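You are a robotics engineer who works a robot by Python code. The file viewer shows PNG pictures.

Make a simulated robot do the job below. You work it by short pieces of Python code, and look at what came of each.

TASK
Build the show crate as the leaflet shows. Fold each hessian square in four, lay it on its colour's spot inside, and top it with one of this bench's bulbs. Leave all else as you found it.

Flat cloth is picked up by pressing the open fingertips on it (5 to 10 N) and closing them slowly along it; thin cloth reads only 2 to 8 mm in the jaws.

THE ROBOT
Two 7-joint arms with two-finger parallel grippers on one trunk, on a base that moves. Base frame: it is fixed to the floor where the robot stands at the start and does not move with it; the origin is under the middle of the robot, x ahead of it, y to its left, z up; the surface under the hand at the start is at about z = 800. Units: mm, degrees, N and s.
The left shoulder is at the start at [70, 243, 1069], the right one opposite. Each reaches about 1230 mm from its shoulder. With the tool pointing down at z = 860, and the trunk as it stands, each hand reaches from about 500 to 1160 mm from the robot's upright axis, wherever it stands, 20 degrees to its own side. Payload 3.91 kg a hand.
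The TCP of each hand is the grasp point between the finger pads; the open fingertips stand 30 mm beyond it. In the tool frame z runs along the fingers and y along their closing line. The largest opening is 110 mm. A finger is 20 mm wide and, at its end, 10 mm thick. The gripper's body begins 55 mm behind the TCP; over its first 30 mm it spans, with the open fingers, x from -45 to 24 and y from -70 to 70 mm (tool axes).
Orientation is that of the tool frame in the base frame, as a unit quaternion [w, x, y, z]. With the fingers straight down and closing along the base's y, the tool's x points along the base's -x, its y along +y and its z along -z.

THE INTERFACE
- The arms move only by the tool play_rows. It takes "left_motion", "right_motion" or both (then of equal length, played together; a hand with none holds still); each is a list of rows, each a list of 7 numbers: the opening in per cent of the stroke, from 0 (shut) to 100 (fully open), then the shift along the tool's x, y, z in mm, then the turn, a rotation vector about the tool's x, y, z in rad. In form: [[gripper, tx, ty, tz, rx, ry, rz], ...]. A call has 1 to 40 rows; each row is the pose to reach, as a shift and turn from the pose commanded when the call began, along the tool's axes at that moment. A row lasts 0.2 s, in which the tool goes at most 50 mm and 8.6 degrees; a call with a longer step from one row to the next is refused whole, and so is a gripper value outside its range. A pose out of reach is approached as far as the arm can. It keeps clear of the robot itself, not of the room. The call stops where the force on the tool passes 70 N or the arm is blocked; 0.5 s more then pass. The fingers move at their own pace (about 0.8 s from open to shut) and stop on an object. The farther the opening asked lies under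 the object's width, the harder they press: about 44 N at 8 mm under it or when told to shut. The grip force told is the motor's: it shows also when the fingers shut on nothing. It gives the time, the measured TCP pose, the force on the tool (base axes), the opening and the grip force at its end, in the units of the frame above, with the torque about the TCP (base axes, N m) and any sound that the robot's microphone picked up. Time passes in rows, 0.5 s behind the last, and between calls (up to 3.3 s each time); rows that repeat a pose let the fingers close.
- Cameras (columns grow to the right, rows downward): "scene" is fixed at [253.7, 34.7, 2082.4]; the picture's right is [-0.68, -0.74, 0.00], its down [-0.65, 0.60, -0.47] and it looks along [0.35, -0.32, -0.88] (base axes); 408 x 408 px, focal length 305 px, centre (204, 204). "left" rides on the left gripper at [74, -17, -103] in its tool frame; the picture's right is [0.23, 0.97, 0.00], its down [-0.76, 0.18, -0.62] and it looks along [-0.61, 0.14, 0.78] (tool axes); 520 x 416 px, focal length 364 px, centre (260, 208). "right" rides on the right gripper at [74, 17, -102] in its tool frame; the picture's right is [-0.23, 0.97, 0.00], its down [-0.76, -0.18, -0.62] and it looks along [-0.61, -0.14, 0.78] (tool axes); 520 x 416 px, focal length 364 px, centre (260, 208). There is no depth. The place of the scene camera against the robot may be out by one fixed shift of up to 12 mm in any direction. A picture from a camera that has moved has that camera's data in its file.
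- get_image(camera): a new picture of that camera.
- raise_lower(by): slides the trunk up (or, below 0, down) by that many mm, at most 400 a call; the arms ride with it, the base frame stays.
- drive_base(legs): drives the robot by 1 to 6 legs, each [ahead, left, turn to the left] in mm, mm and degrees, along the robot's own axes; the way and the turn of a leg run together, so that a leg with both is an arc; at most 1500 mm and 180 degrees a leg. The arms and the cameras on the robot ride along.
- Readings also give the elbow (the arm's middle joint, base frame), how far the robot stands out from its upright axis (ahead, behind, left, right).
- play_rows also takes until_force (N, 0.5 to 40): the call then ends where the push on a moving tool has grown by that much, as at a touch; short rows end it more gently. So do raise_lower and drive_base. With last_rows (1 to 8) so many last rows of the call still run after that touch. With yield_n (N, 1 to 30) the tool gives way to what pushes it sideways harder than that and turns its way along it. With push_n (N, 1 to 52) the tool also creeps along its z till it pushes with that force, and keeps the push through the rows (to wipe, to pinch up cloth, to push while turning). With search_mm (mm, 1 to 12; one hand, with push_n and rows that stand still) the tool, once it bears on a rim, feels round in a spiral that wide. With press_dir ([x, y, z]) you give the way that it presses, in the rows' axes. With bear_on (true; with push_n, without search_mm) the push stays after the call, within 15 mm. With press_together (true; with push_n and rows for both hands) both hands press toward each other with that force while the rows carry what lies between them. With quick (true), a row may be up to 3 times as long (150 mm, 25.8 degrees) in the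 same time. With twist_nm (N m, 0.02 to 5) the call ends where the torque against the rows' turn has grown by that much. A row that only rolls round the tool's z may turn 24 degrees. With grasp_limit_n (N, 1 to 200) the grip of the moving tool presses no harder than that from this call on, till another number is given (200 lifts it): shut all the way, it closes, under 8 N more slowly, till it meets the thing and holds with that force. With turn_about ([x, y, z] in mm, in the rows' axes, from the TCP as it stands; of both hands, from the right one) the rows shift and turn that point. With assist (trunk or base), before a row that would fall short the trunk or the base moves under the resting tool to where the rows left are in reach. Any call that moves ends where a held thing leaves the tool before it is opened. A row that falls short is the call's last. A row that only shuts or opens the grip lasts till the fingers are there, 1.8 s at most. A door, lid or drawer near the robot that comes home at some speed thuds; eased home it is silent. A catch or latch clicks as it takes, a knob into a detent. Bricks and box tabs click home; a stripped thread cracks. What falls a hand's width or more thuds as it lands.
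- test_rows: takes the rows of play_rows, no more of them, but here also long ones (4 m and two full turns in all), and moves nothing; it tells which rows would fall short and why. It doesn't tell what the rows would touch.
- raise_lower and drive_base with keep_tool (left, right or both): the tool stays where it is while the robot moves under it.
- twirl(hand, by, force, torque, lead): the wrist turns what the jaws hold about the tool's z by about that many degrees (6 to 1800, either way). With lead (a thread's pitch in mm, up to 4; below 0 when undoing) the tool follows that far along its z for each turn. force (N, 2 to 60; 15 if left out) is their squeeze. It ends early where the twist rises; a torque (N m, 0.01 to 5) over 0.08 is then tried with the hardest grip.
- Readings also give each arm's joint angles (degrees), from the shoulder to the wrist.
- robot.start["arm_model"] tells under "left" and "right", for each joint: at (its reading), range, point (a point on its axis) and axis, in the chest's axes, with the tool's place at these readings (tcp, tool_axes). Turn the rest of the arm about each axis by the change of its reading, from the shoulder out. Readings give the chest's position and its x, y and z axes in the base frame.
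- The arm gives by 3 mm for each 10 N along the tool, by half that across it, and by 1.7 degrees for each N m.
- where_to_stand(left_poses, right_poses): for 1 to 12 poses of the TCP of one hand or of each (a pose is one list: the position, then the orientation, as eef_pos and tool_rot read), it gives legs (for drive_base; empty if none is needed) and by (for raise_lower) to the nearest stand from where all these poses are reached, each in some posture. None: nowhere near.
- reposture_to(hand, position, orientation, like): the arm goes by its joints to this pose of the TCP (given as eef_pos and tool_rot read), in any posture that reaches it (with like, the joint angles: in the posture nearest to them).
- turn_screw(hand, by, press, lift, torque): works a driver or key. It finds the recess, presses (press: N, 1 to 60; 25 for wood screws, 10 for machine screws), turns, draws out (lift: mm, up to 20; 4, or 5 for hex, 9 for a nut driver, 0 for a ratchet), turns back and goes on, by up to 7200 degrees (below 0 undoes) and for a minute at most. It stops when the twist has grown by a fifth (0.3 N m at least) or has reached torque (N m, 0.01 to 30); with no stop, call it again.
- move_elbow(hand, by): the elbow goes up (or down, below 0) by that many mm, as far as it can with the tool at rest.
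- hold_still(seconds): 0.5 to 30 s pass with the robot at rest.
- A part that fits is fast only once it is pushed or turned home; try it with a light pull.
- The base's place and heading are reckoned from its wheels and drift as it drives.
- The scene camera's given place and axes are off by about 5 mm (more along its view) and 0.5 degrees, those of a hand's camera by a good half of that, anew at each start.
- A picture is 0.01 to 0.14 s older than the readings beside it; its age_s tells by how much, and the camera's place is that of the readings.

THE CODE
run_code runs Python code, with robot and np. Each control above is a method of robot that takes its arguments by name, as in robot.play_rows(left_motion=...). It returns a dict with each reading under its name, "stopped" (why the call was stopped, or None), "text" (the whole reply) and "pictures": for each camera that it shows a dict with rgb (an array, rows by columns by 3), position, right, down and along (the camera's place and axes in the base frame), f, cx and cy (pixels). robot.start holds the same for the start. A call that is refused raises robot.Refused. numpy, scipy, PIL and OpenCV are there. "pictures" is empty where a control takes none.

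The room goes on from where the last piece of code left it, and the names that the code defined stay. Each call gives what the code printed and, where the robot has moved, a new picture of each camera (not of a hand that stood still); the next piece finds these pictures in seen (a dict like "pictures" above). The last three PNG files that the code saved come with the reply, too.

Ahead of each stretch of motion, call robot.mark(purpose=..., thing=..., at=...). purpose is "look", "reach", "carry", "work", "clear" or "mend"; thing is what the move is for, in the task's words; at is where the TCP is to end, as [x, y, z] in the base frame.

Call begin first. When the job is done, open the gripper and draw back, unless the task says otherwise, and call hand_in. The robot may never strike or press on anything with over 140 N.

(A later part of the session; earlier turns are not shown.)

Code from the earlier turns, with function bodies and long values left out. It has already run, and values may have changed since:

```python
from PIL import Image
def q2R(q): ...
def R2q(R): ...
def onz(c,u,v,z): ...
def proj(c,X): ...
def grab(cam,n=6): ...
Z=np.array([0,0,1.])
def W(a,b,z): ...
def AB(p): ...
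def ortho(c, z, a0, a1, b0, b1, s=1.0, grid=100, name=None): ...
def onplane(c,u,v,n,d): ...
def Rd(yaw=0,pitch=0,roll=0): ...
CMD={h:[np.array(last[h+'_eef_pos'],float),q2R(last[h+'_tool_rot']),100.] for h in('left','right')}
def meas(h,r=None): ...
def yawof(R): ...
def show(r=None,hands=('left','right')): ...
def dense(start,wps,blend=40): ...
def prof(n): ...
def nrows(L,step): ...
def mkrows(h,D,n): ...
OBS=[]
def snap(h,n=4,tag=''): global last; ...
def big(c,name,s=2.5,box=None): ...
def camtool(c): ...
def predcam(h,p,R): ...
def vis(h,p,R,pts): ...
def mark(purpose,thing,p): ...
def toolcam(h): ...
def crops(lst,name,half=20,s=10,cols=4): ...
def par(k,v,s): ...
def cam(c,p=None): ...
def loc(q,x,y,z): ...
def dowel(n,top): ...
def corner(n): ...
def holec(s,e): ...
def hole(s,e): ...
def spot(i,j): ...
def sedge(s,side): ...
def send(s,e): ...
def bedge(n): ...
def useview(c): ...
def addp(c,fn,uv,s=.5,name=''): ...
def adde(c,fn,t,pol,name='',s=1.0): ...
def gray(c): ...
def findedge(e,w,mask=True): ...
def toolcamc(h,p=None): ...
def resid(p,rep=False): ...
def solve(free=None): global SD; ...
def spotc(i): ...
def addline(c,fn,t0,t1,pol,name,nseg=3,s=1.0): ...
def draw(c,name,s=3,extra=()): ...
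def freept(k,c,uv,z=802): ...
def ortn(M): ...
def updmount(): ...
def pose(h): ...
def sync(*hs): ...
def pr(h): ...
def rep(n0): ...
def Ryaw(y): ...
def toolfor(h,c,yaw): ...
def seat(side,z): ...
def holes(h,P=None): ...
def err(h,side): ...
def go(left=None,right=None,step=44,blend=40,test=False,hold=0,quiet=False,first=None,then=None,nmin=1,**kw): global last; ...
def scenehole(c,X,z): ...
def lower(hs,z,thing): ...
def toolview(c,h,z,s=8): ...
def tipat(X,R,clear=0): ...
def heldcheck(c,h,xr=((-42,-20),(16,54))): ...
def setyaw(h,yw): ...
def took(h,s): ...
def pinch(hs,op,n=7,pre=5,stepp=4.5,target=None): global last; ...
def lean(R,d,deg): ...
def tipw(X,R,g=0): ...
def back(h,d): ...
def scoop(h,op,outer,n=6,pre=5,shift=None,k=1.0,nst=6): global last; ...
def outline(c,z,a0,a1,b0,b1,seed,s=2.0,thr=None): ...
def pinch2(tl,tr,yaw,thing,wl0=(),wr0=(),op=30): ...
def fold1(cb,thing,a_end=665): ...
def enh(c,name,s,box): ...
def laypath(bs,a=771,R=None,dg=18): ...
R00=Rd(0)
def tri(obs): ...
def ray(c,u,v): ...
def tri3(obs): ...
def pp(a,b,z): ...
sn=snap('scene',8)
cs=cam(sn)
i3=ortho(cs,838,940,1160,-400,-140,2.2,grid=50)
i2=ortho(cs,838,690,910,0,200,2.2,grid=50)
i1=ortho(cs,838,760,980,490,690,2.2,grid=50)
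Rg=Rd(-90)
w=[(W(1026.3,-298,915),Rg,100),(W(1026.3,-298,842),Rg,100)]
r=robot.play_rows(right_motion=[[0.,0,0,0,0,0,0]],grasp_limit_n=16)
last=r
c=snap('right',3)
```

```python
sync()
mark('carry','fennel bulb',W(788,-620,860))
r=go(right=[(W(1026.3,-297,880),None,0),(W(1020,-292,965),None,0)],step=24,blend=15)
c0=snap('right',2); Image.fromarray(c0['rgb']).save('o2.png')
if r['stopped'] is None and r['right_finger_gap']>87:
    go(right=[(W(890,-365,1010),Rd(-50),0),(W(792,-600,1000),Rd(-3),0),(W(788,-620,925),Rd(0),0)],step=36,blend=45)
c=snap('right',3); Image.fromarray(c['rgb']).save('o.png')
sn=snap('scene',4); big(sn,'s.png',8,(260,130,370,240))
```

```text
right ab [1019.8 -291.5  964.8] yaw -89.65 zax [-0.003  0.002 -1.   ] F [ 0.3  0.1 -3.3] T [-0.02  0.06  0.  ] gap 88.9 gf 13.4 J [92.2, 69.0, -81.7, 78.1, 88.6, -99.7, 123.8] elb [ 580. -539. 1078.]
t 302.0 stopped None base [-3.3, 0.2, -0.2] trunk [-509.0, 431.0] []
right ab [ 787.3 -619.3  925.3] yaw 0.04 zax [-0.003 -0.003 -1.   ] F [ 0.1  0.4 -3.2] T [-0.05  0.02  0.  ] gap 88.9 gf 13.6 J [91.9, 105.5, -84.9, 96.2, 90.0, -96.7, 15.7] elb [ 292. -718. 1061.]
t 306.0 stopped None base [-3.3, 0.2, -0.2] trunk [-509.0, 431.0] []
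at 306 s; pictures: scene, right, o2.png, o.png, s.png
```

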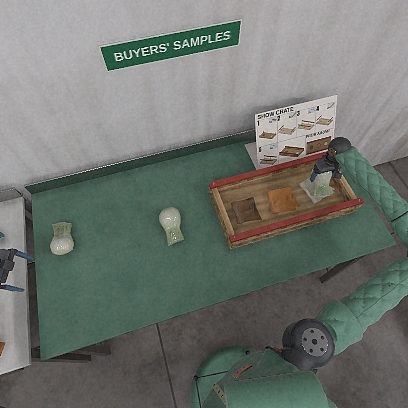

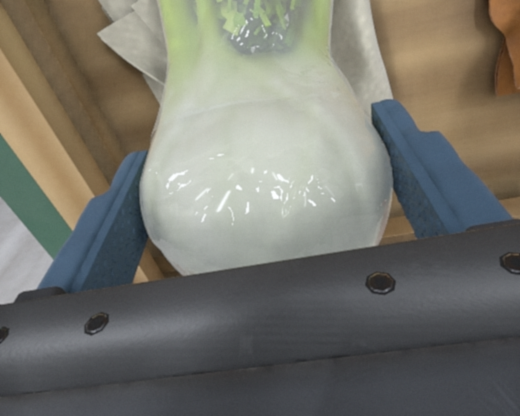

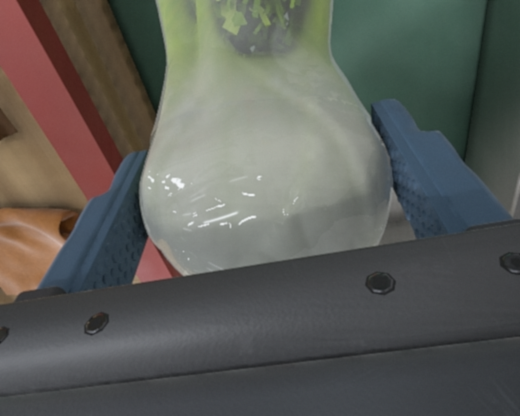

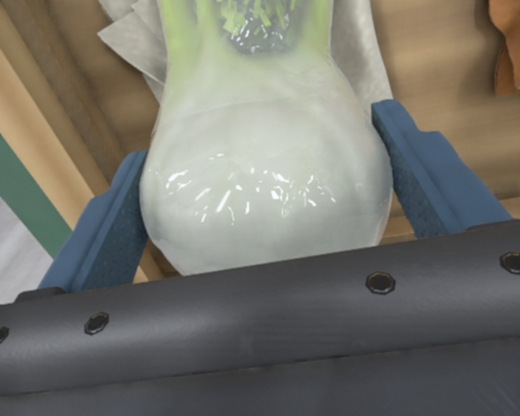

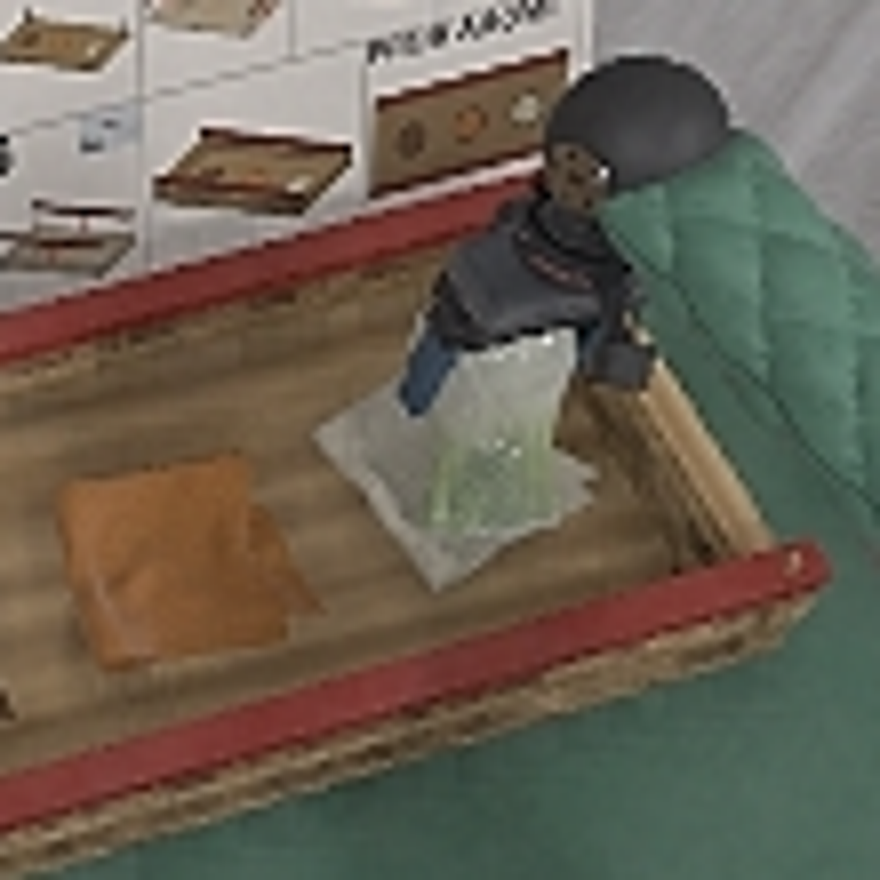

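```python
cs=cam(sn); tcp=AB(pose('right')[0])
for q in [(430,530),(490,532),(548,520)]:
    u,v=260+q[0]/8,130+q[1]/8
    print(q,[(AB(onz(cs,u,v,z)).round(0).tolist(),int(np.linalg.norm((AB(onz(cs,u,v,z))-tcp)[[0,2]]))) for z in (840,855,870,885)])
print(last['right_wrist_torque'], last['right_wrist_force'])
```

```text
(430, 530) [([731.0, -572.0, 840.0], 102), ([725.0, -564.0, 855.0], 94), ([719.0, -555.0, 870.0], 88), ([712.0, -547.0, 885.0], 85)]
(490, 532) [([719.0, -605.0, 840.0], 109), ([713.0, -596.0, 855.0], 102), ([707.0, -588.0, 870.0], 97), ([701.0, -579.0, 885.0], 95)]
(548, 520) [([716.0, -642.0, 840.0], 110), ([710.0, -633.0, 855.0], 104), ([704.0, -623.0, 870.0], 99), ([698.0, -614.0, 885.0], 97)]
[-0.04, 0.04, 0.0] [0.2, 0.3, -3.2]
at 306 s; pictures: none, as the robot has not moved
```

```python
sync()
w=[(W(758,-620,921),R00,0),(W(759,-620,903),R00,0),(W(775,-620,882),R00,0),(W(785,-620,866),R00,0),(W(788,-620,853),R00,0)]
r=go(right=w,step=9,blend=10,until_force=4.5)
c=snap('right',3); Image.fromarray(c['rgb']).save('o.png')
sn=snap('scene',4); big(sn,'s.png',8,(260,130,370,240))
```

```text
right ab [ 787.5 -619.3  857. ] yaw 0.04 zax [ 0.001 -0.004 -1.   ] F [ 0.3  0.1 -1. ] T [-0.04  0.04  0.  ] gap 88.9 gf 12.6 J [91.5, 105.9, -92.5, 96.5, 89.2, -88.4, 15.6] elb [ 289. -718. 1063.]
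t 310.9 stopped stopped in row 14 (right hand): the force on the tool changed by as much as was asked; the commanded pose now lies on the row's line, as far along as the tool got base [-3.3, 0.2, -0.2] trunk [-513.0, 427.0] []
at 311 s; pictures: scene, right, o.png, s.png
```

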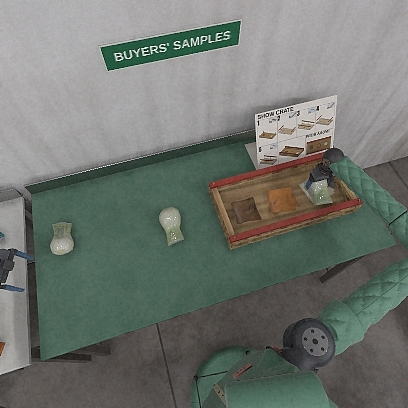

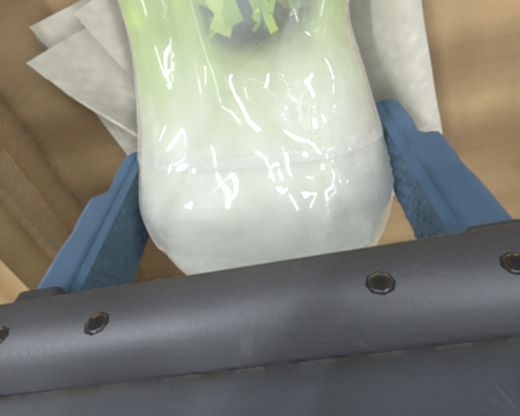

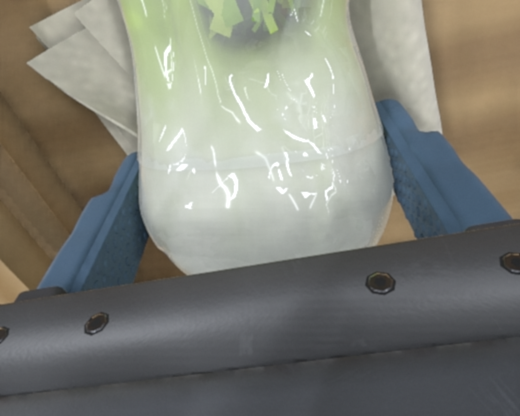

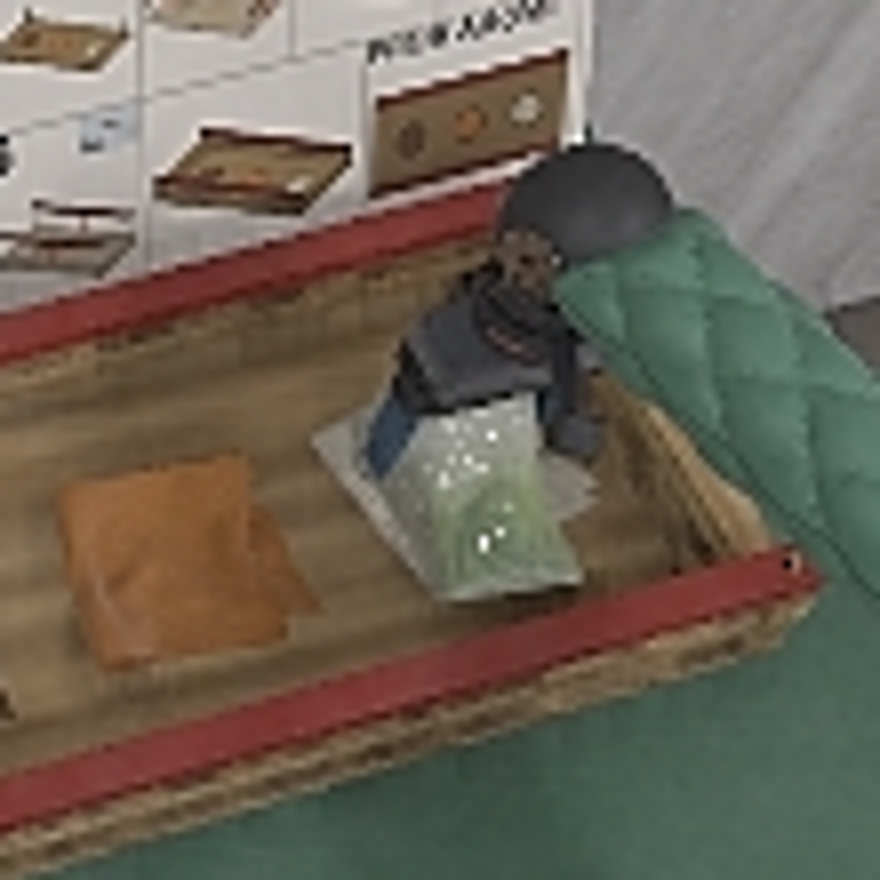

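```python
sync()
p=CMD['right'][0]
w=[(p+Z*40,None,100),(p+Z*95,None,100)]
mark('clear','fennel bulb',w[-1][0])
go(right=w,step=30,blend=15,first={'right':100})
c=snap('right',3); Image.fromarray(c['rgb']).save('o2.png')
mark('reach','fennel bulb',W(810,104,842))
go(right=[(W(785,-520,985),R00,100),(W(800,0,985),R00,100),(W(805,104,955),R00,100)],step=46,blend=50)
c=snap('right',5); ortho(cam(c),836,730,910,10,200,3.6,grid=25,name='o.png')
sn=snap('scene',4); big(sn,'s.png',6,(200,130,370,260))
```

```text
right ab [ 787.5 -619.8  951.9] yaw 0.04 zax [ 0.001 -0.004 -1.   ] F [-0.1  0.2 -0.1] T [-0.03  0.01  0.  ] gap 110.0 gf 0.1 J [93.4, 105.2, -83.6, 95.8, 89.8, -99.3, 15.6] elb [ 294. -717. 1064.]
t 313.1 stopped None base [-3.3, 0.2, -0.2] trunk [-513.0, 427.0] []
right ab [807.2 102.5 955.8] yaw -0.07 zax [ 0.004  0.001 -1.   ] F [-0.   0.1  0. ] T [-0.01  0.02  0.  ] gap 110.0 gf 0.0 J [93.0, 49.8, -84.5, 104.4, 93.1, -96.6, 79.9] elb [ 672. -384. 1091.]
t 317.6 stopped None base [-3.3, 0.2, -0.2] trunk [-513.0, 427.0] []
at 318 s; pictures: scene, right, o2.png, o.png, s.png
```

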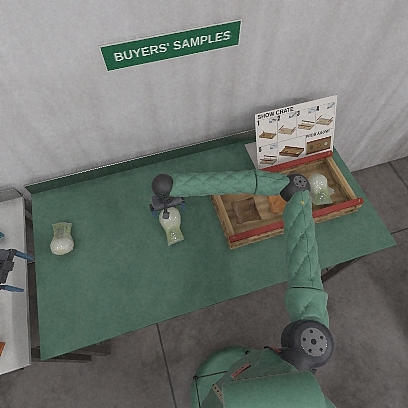

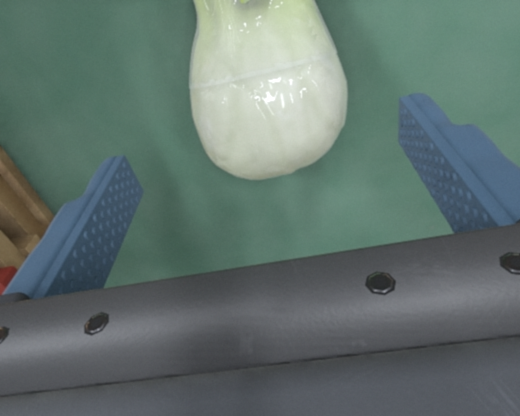

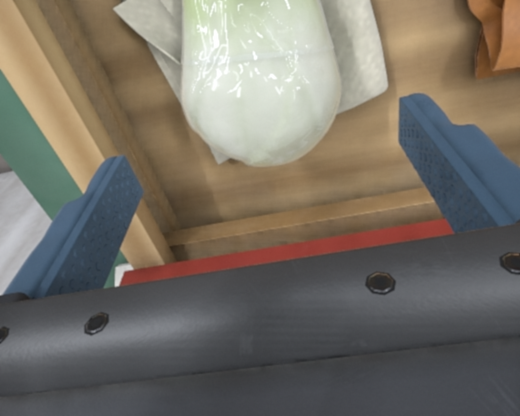

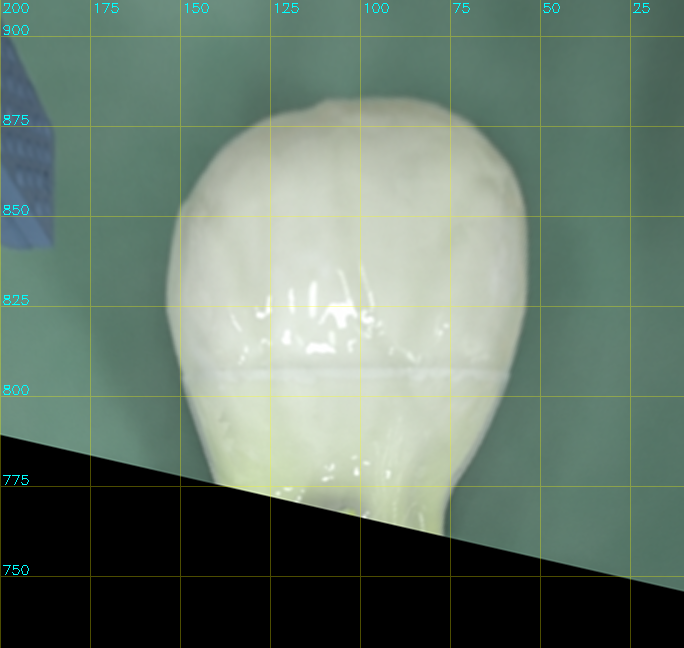

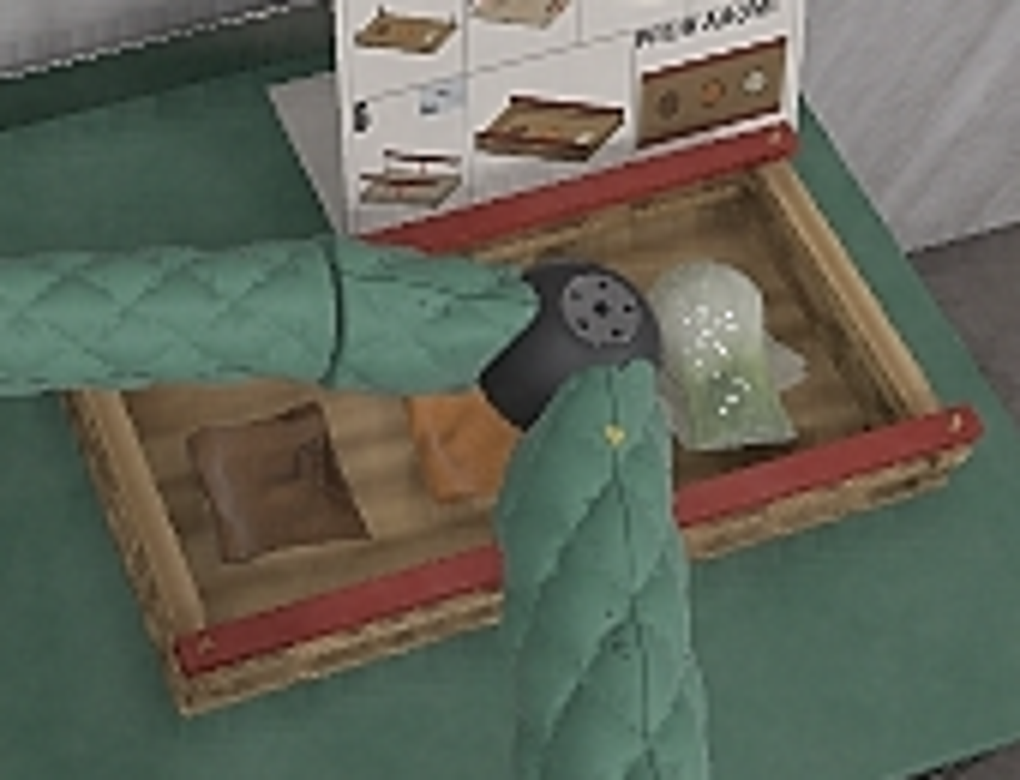

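```python
sync()
Rg=Rd(-3)
w=[(W(811,104.5,915),Rg,100),(W(811,104.5,842),Rg,100)]
go(right=w,step=22,blend=15)
r=robot.play_rows(right_motion=[[0.,0,0,0,0,0,0]],grasp_limit_n=19); last=r; CMD['right'][2]=0; show(r,('right',))
c0=snap('right',2); Image.fromarray(c0['rgb']).save('o2.png')
if 80<r['right_finger_gap']<102:
    mark('carry','fennel bulb',W(776,-430,858))
    r=go(right=[(W(811,104.5,885),None,0),(W(806,85,975),None,0)],step=24,blend=15)
c=snap('right',3); Image.fromarray(c['rgb']).save('o.png')
sn=snap('scene',4); big(sn,'s.png',8,(120,170,220,270))
```

```text
right ab [810.6 104.8 842. ] yaw -2.91 zax [-0.006  0.001 -1.   ] F [ 0.1  0.4 -0.1] T [-0.03  0.02  0.01] gap 110.0 gf 0.1 J [85.8, 49.8, -87.9, 104.1, 86.9, -89.3, 82.2] elb [ 672. -384. 1046.]
t 319.8 stopped None base [-3.3, 0.2, -0.2] trunk [-513.0, 427.0] []
right ab [810.3 105.  842.1] yaw -2.90 zax [-0.009 -0.004 -1.   ] F [-1.1  1.2  1.7] T [0.04 0.05 0.01] gap 93.2 gf 17.2 J [85.8, 49.7, -87.8, 103.9, 87.1, -89.5, 82.1] elb [ 672. -383. 1046.]
t 321.2 stopped None base [-3.3, 0.2, -0.2] trunk [-518.0, 422.0] []
right ab [805.7  85.1 975. ] yaw -2.88 zax [-0.002  0.002 -1.   ] F [ 0.2  0.3 -4.3] T [-0.02  0.08  0.  ] gap 93.2 gf 17.3 J [93.0, 51.4, -82.9, 105.2, 94.0, -98.2, 82.1] elb [ 666. -398. 1096.]
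t 323.1 stopped None base [-3.3, 0.2, -0.2] trunk [-518.0, 422.0] []
at 323 s; pictures: scene, right, o2.png, o.png, s.png
```

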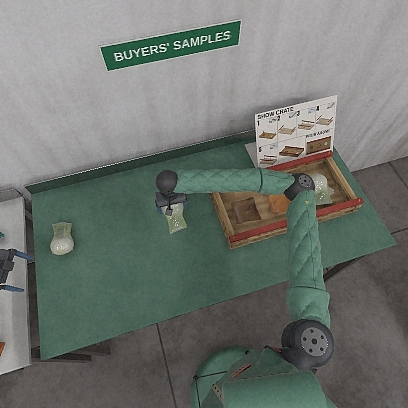

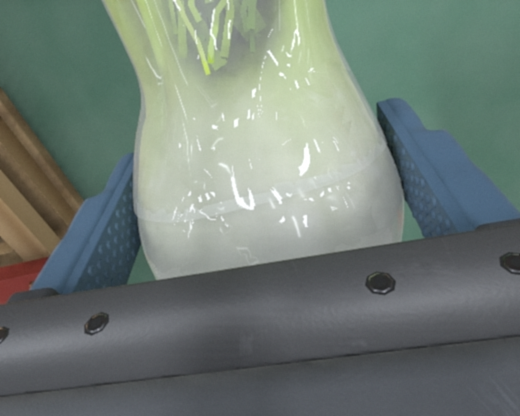

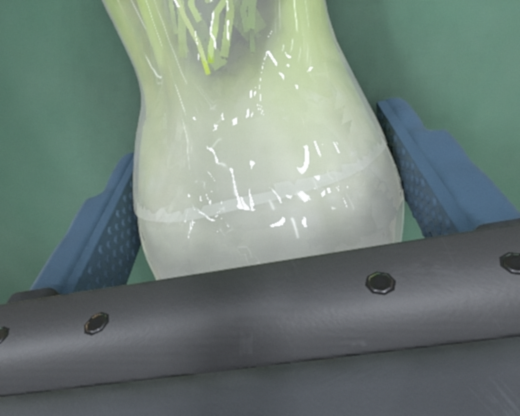

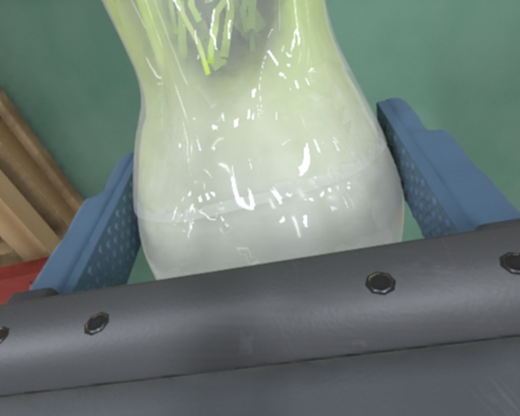

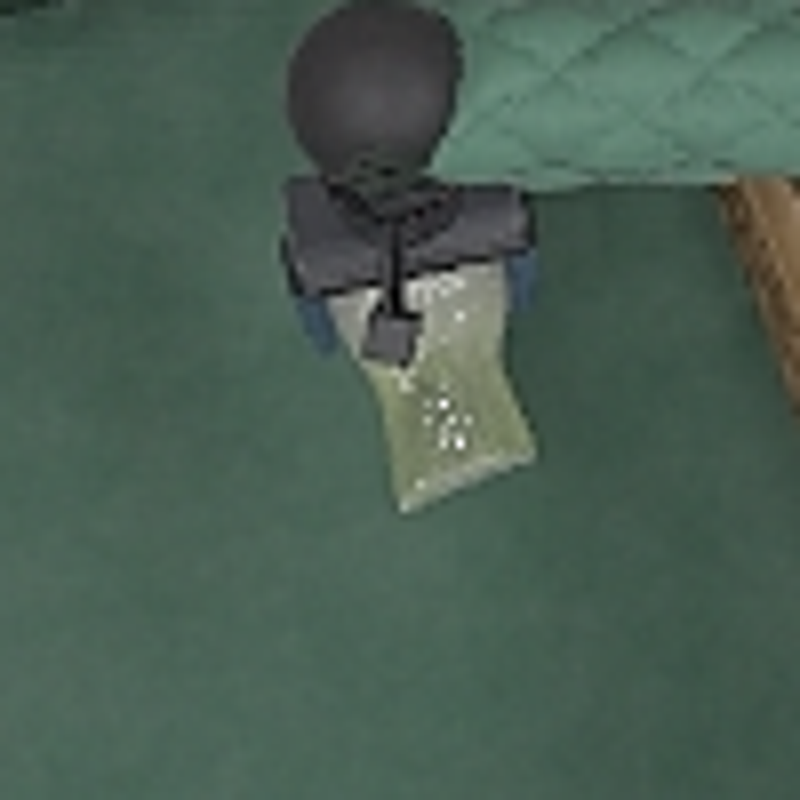

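```python
r=go(right=[(W(790,-100,990),Rd(-1),0),(W(778,-415,985),Rd(0),0),(W(777,-429,888),Rd(0),0)],step=36,blend=45)
if r['stopped'] is None and r['right_finger_gap']>90:
    sync()
    r=go(right=[(W(777,-429,852),Rd(0),0)],step=5,until_force=5)
c=snap('right',3); Image.fromarray(c['rgb']).save('o.png')
sn=snap('scene',4); big(sn,'s.png',8,(240,130,360,250))
```

```text
right ab [ 775.4 -428.1  887.7] yaw -0.07 zax [-0.005 -0.003 -1.   ] F [ 0.3  0.1 -4.3] T [-0.   0.1  0. ] gap 93.2 gf 16.7 J [89.0, 99.4, -87.9, 111.6, 90.4, -90.9, 37.3] elb [ 347. -701. 1076.]
t 328.1 stopped None base [-3.3, 0.2, -0.2] trunk [-518.0, 422.0] []
right ab [ 777.  -428.7  856.4] yaw -0.07 zax [ 0.003  0.003 -1.   ] F [ 0.4  0.3 -1.5] T [-0.01  0.09  0.  ] gap 93.2 gf 16.7 J [86.7, 99.4, -89.4, 111.4, 89.4, -86.6, 37.1] elb [ 347. -701. 1077.]
t 330.6 stopped stopped in row 10 (right hand): the force on the tool changed by as much as was asked; the commanded pose now lies on the row's line, as far along as the tool got base [-3.3, 0.2, -0.2] trunk [-519.0, 421.0] []
at 331 s; pictures: scene, right, o.png, s.png
```

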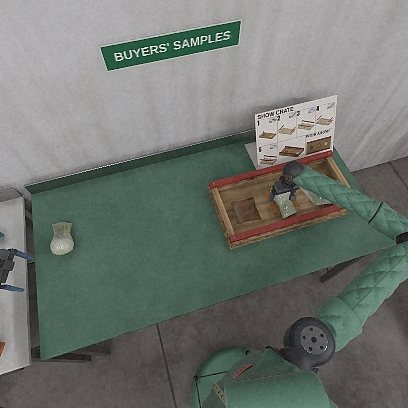

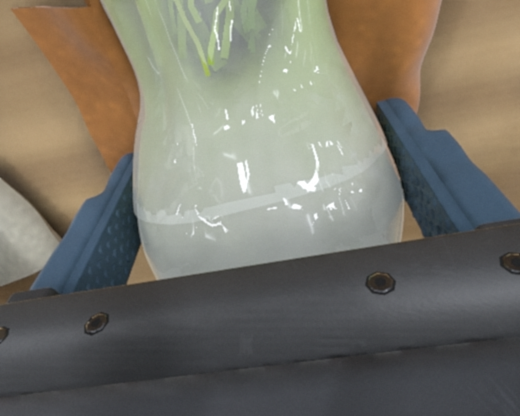

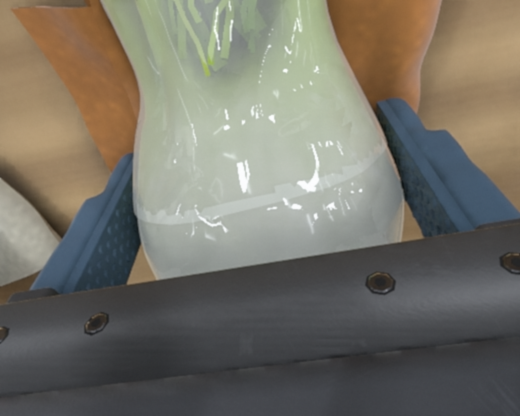

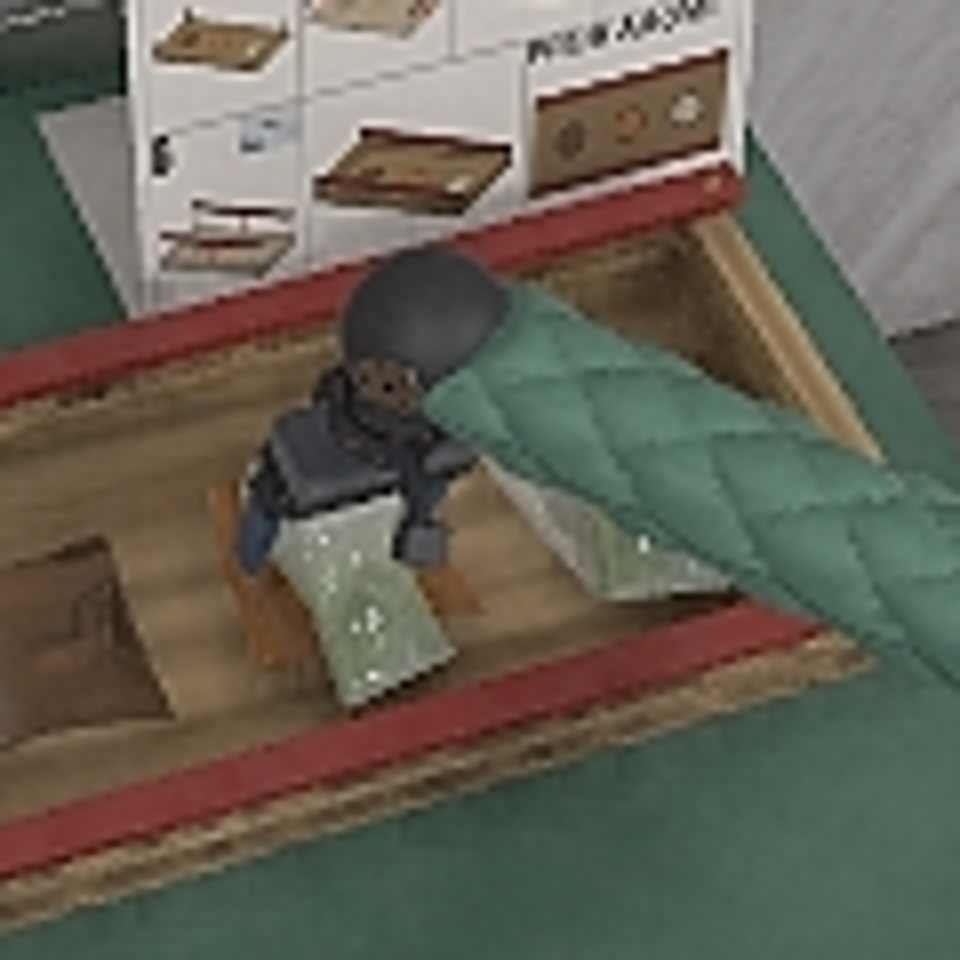

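```python
sync()
p=CMD['right'][0]
w=[(p+Z*40,None,100),(p+Z*95,None,100)]
wr=[(W(785,-330,985),R00,100),(W(835,470,985),Rd(-4),100),(W(850,584,955),Rd(-5),100)]
wl=[(W(540,640,1010),Rd(-85,12),100)]
t=go(right=w+wr+[(W(861,583,842),Rd(-5),100)],left=wl,test=True)
if 'every row' in t['text']:
    mark('clear','fennel bulb',w[-1][0])
    go(right=w,step=30,blend=15,first={'right':100})
    c=snap('right',3); Image.fromarray(c['rgb']).save('o2.png')
    mark('reach','fennel bulb',W(861,583,842))
    go(right=wr,left=wl,step=46,blend=50)
    c=snap('right',5); ortho(cam(c),836,770,980,490,680,3.4,grid=25,name='o.png')
    sn=snap('scene',4); big(sn,'s.png',6,(200,130,370,260))
```

```text
30 rows: every row is in reach
right ab [ 776.6 -428.8  951.1] yaw -0.07 zax [ 0.001  0.004 -1.   ] F [-0.1  0.4 -0.1] T [-0.04  0.01  0.  ] gap 110.0 gf 0.0 J [88.9, 99.0, -80.8, 110.9, 93.0, -96.9, 37.2] elb [ 350. -699. 1080.]
t 332.6 stopped None base [-3.3, 0.2, -0.2] trunk [-519.0, 421.0] []
left ab [ 538.7  642.2 1009.7] yaw -85.05 zax [ 0.02  -0.204 -0.979] F [ 0.2 -0.4  0.7] T [ 0.07  0.03 -0.02] gap 109.2 gf 0.0 J [97.2, 59.6, -85.1, 101.4, 106.2, -95.1, -66.2] elb [  46.  783. 1115.]
right ab [849.8 587.6 954. ] yaw -5.02 zax [ 0.001 -0.004 -1.   ] F [0.3 0.4 0. ] T [-0.02  0.06  0.  ] gap 110.0 gf 0.1 J [93.6, -9.7, -84.3, 29.0, 87.0, -95.1, 68.8] elb [ 588.  149. 1110.]
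t 338.3 stopped None base [-3.3, 0.2, -0.2] trunk [-519.0, 421.0] []
at 338 s; pictures: scene, right, left, o2.png, o.png, s.png
```

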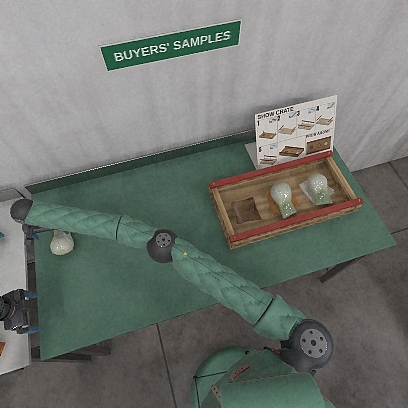

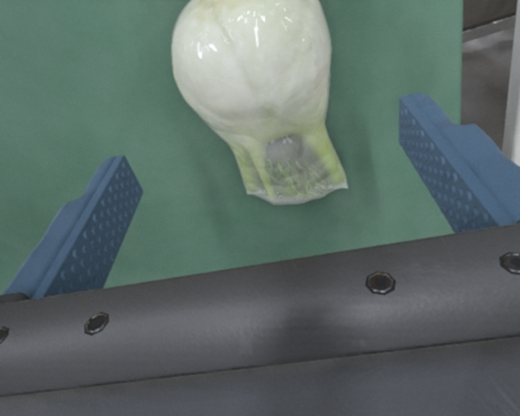

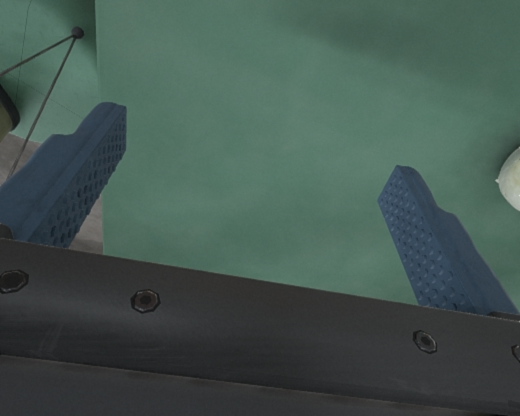

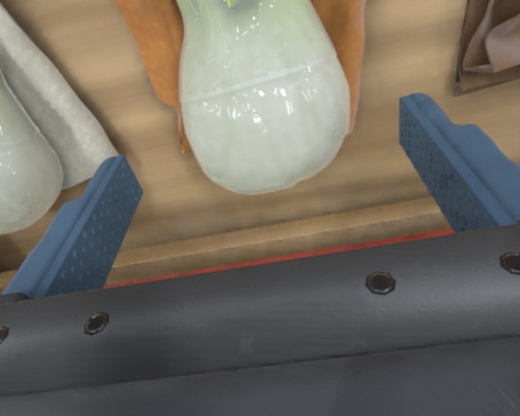

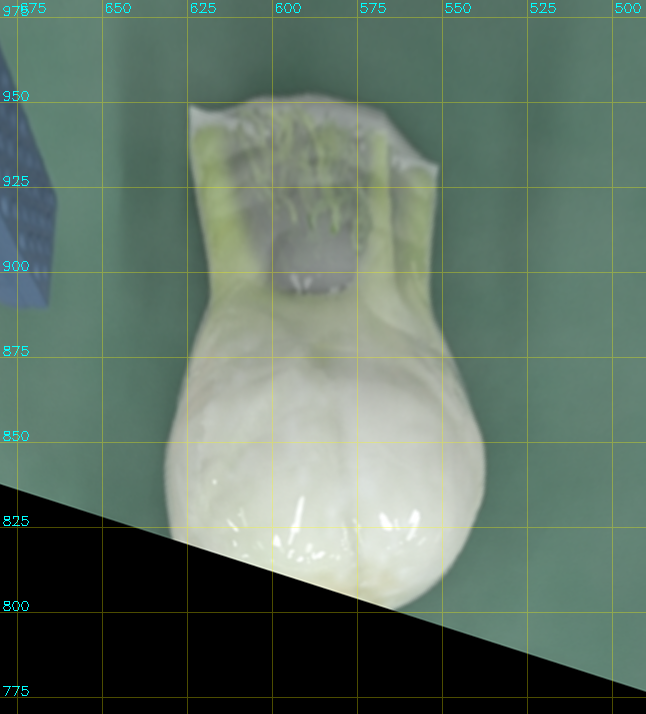

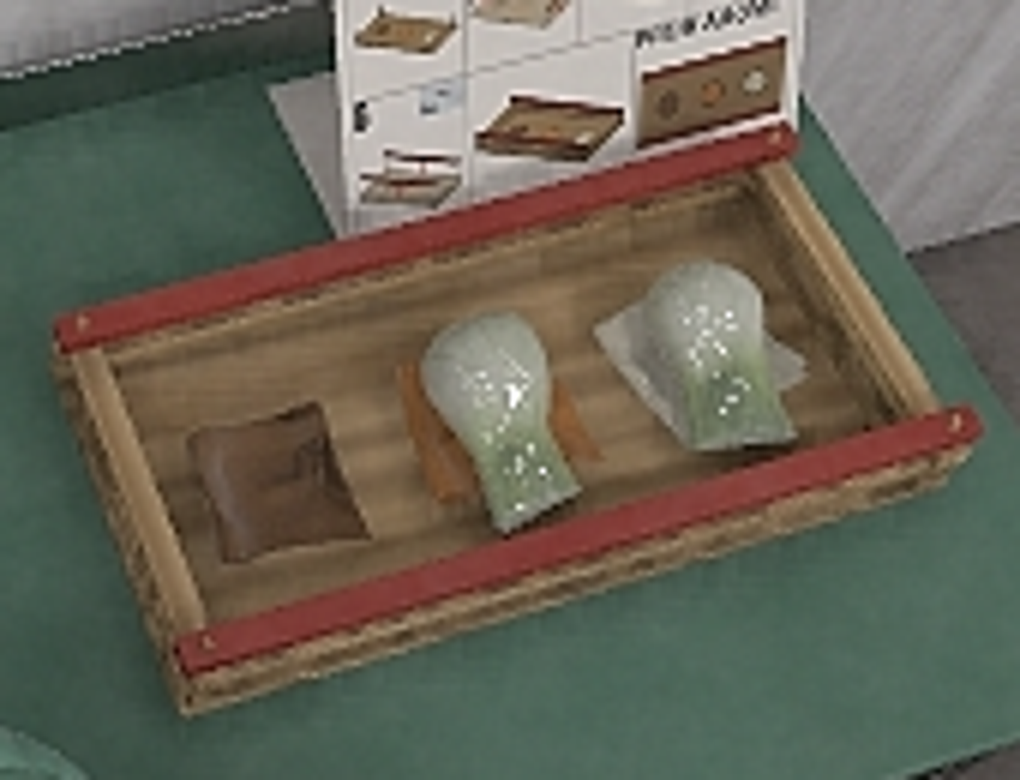

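```python
sync()
Rg=Rd(0)
w=[(W(854,585,915),Rg,100),(W(854,585,842),Rg,100)]
t=go(right=w,step=22,blend=15,test=True)
if 'every row' in t['text']:
    go(right=w,step=22,blend=15)
    e=AB(pose('right')[0])-np.array([854,585,842]); print(e)
    if np.abs(e).max()<4:
        r=robot.play_rows(right_motion=[[0.,0,0,0,0,0,0]],grasp_limit_n=19); last=r; CMD['right'][2]=0; show(r,('right',))
        c0=snap('right',2); Image.fromarray(c0['rgb']).save('o2.png')
        if 80<r['right_finger_gap']<102:
            mark('carry','fennel bulb',W(768,-241,858))
            r=go(right=[(W(853,584,885),None,0),(W(845,555,975),None,0)],step=24,blend=15)
c=snap('right',3); Image.fromarray(c['rgb']).save('o.png')
```

```text
8 rows: every row is in reach
right ab [854.2 583.7 841.9] yaw -0.07 zax [ 0.    -0.002 -1.   ] F [-0.   0.5 -0.1] T [-0.06  0.01  0.01] gap 110.0 gf 0.1 J [87.6, -9.0, -87.6, 30.0, 86.1, -88.7, 64.1] elb [ 593.  143. 1053.]
t 340.4 stopped None base [-3.3, 0.2, -0.2] trunk [-519.0, 421.0] []
[ 0.24975181 -1.28930837 -0.1       ]
right ab [854.3 584.4 841.7] yaw -0.07 zax [ 0.    -0.002 -1.   ] F [0.8 0.9 0.1] T [-0.06  0.02  0.01] gap 88.5 gf 17.6 J [87.6, -9.1, -87.5, 29.8, 86.1, -88.8, 63.9] elb [ 593.  144. 1053.]
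t 342.0 stopped None base [-3.3, 0.2, -0.2] trunk [-519.0, 421.0] []
right ab [845.5 553.9 975.2] yaw -0.07 zax [ 0.    -0.002 -1.   ] F [ 0.1  0.3 -3.6] T [-0.04  0.03  0.  ] gap 88.5 gf 16.6 J [94.3, -2.7, -84.1, 41.5, 88.3, -96.4, 69.4] elb [ 626.   93. 1118.]
t 343.9 stopped None base [-3.3, 0.2, -0.2] trunk [-519.0, 421.0] []
at 344 s; pictures: scene, right, o2.png, o.png
```

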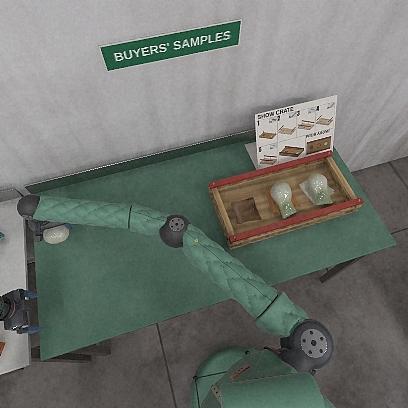

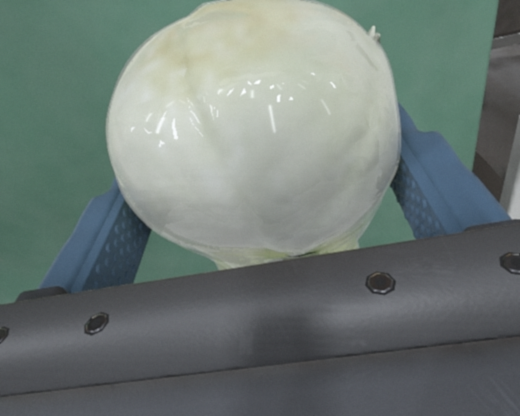

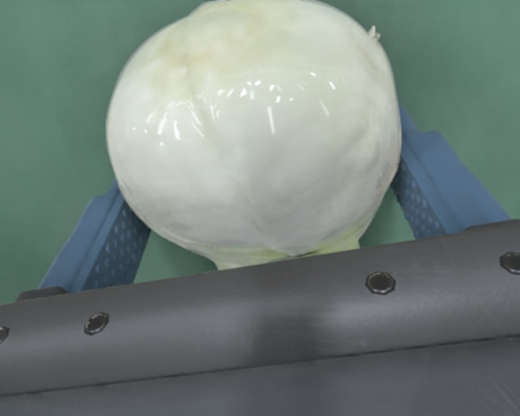

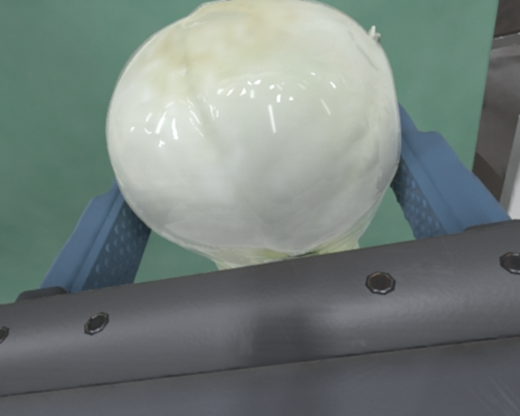

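```python
w=[(W(800,200,995),R00,0),(W(768,-225,985),R00,0),(W(765,-241,890),R00,0)]
t=go(right=w,step=38,blend=45,test=True)
if 'every row' in t['text']:
    r=go(right=w,step=38,blend=45)
    if r['stopped'] is None and r['right_finger_gap']>85:
        sync()
        r=go(right=[(W(765,-241,852),R00,0)],step=5,until_force=4.5)
c=snap('right',3); Image.fromarray(c['rgb']).save('o.png')
sn=snap('scene',4); big(sn,'s.png',6,(200,130,370,260))
```

```text
25 rows: every row is in reach
right ab [ 764.5 -244.5  887.7] yaw -0.07 zax [-0.     0.002 -1.   ] F [ 0.2  0.4 -3.6] T [-0.06  0.04  0.  ] gap 88.5 gf 17.5 J [84.4, 86.4, -83.0, 118.9, 90.1, -91.0, 57.5] elb [ 457. -648. 1071.]
t 349.3 stopped None base [-3.3, 0.2, -0.2] trunk [-519.0, 421.0] []
right ab [ 766.  -240.8  855.8] yaw -0.07 zax [-0.002  0.002 -1.   ] F [ 0.2  0.7 -1.8] T [-0.04  0.04 -0.01] gap 88.5 gf 16.6 J [81.8, 86.0, -84.0, 118.6, 88.3, -88.0, 57.7] elb [ 461. -645. 1067.]
t 351.9 stopped stopped in row 10 (right hand): the force on the tool changed by as much as was asked; the commanded pose now lies on the row's line, as far along as the tool got base [-3.3, 0.2, -0.2] trunk [-519.0, 421.0] []
at 352 s; pictures: scene, right, o.png, s.png
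```

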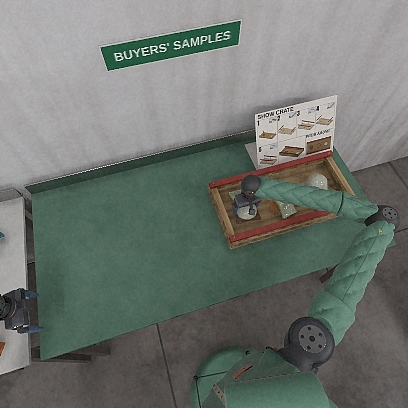

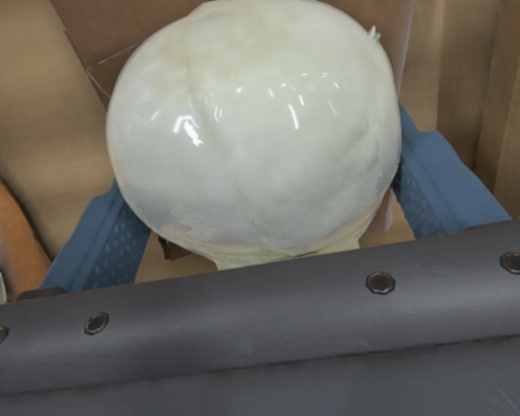

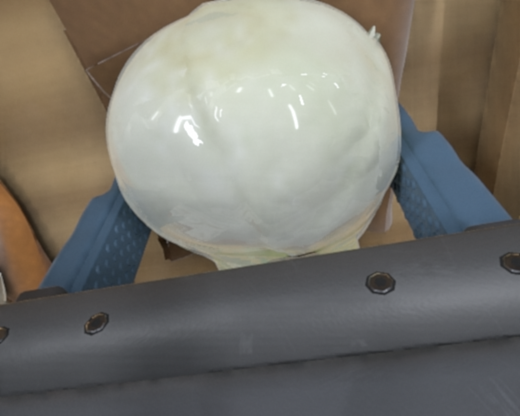

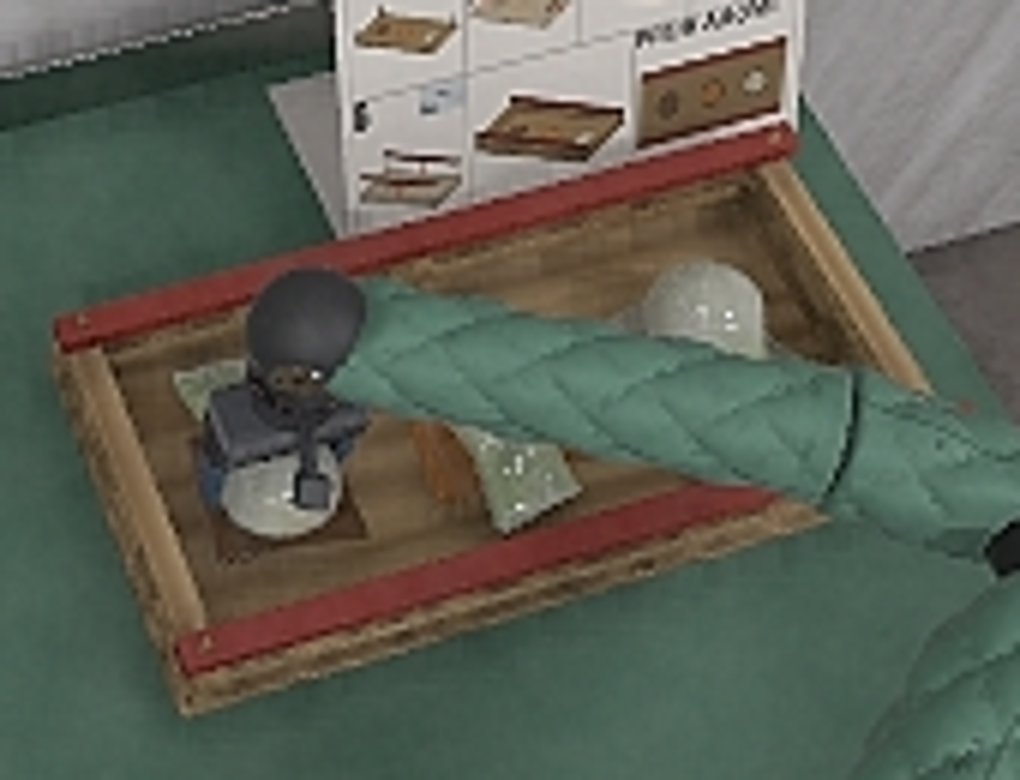

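```python
sync()
p=CMD['right'][0]
w=[(p+Z*40,None,100),(p+Z*115,None,100),(W(590,-430,1060),R00,100)]
t=go(right=w,step=32,blend=30,test=True)
if 'every row' in t['text']:
    mark('clear','fennel bulb',w[-1][0])
    go(right=w,step=32,blend=30,first={'right':100})
c=snap('right',5); big(c,'o2.png',2,(0,0,520,330))
sn=snap('scene',8); big(sn,'s.png',6,(200,85,380,260)); ortho(cam(sn),822,600,960,-780,-90,1.6,grid=50,name='o.png')
```

```text
14 rows: every row is in reach
right ab [ 589.5 -430.4 1059.7] yaw -0.07 zax [-0.004  0.001 -1.   ] F [ 0.5  0.4 -0.1] T [-0.05  0.09 -0.01] gap 110.0 gf 0.0 J [82.9, 114.7, -61.8, 129.2, 106.5, -104.5, 42.4] elb [ 204. -729. 1116.]
t 355.7 stopped None base [-3.3, 0.2, -0.2] trunk [-519.0, 421.0] []
at 356 s; pictures: scene, right, o2.png, s.png, o.png
```

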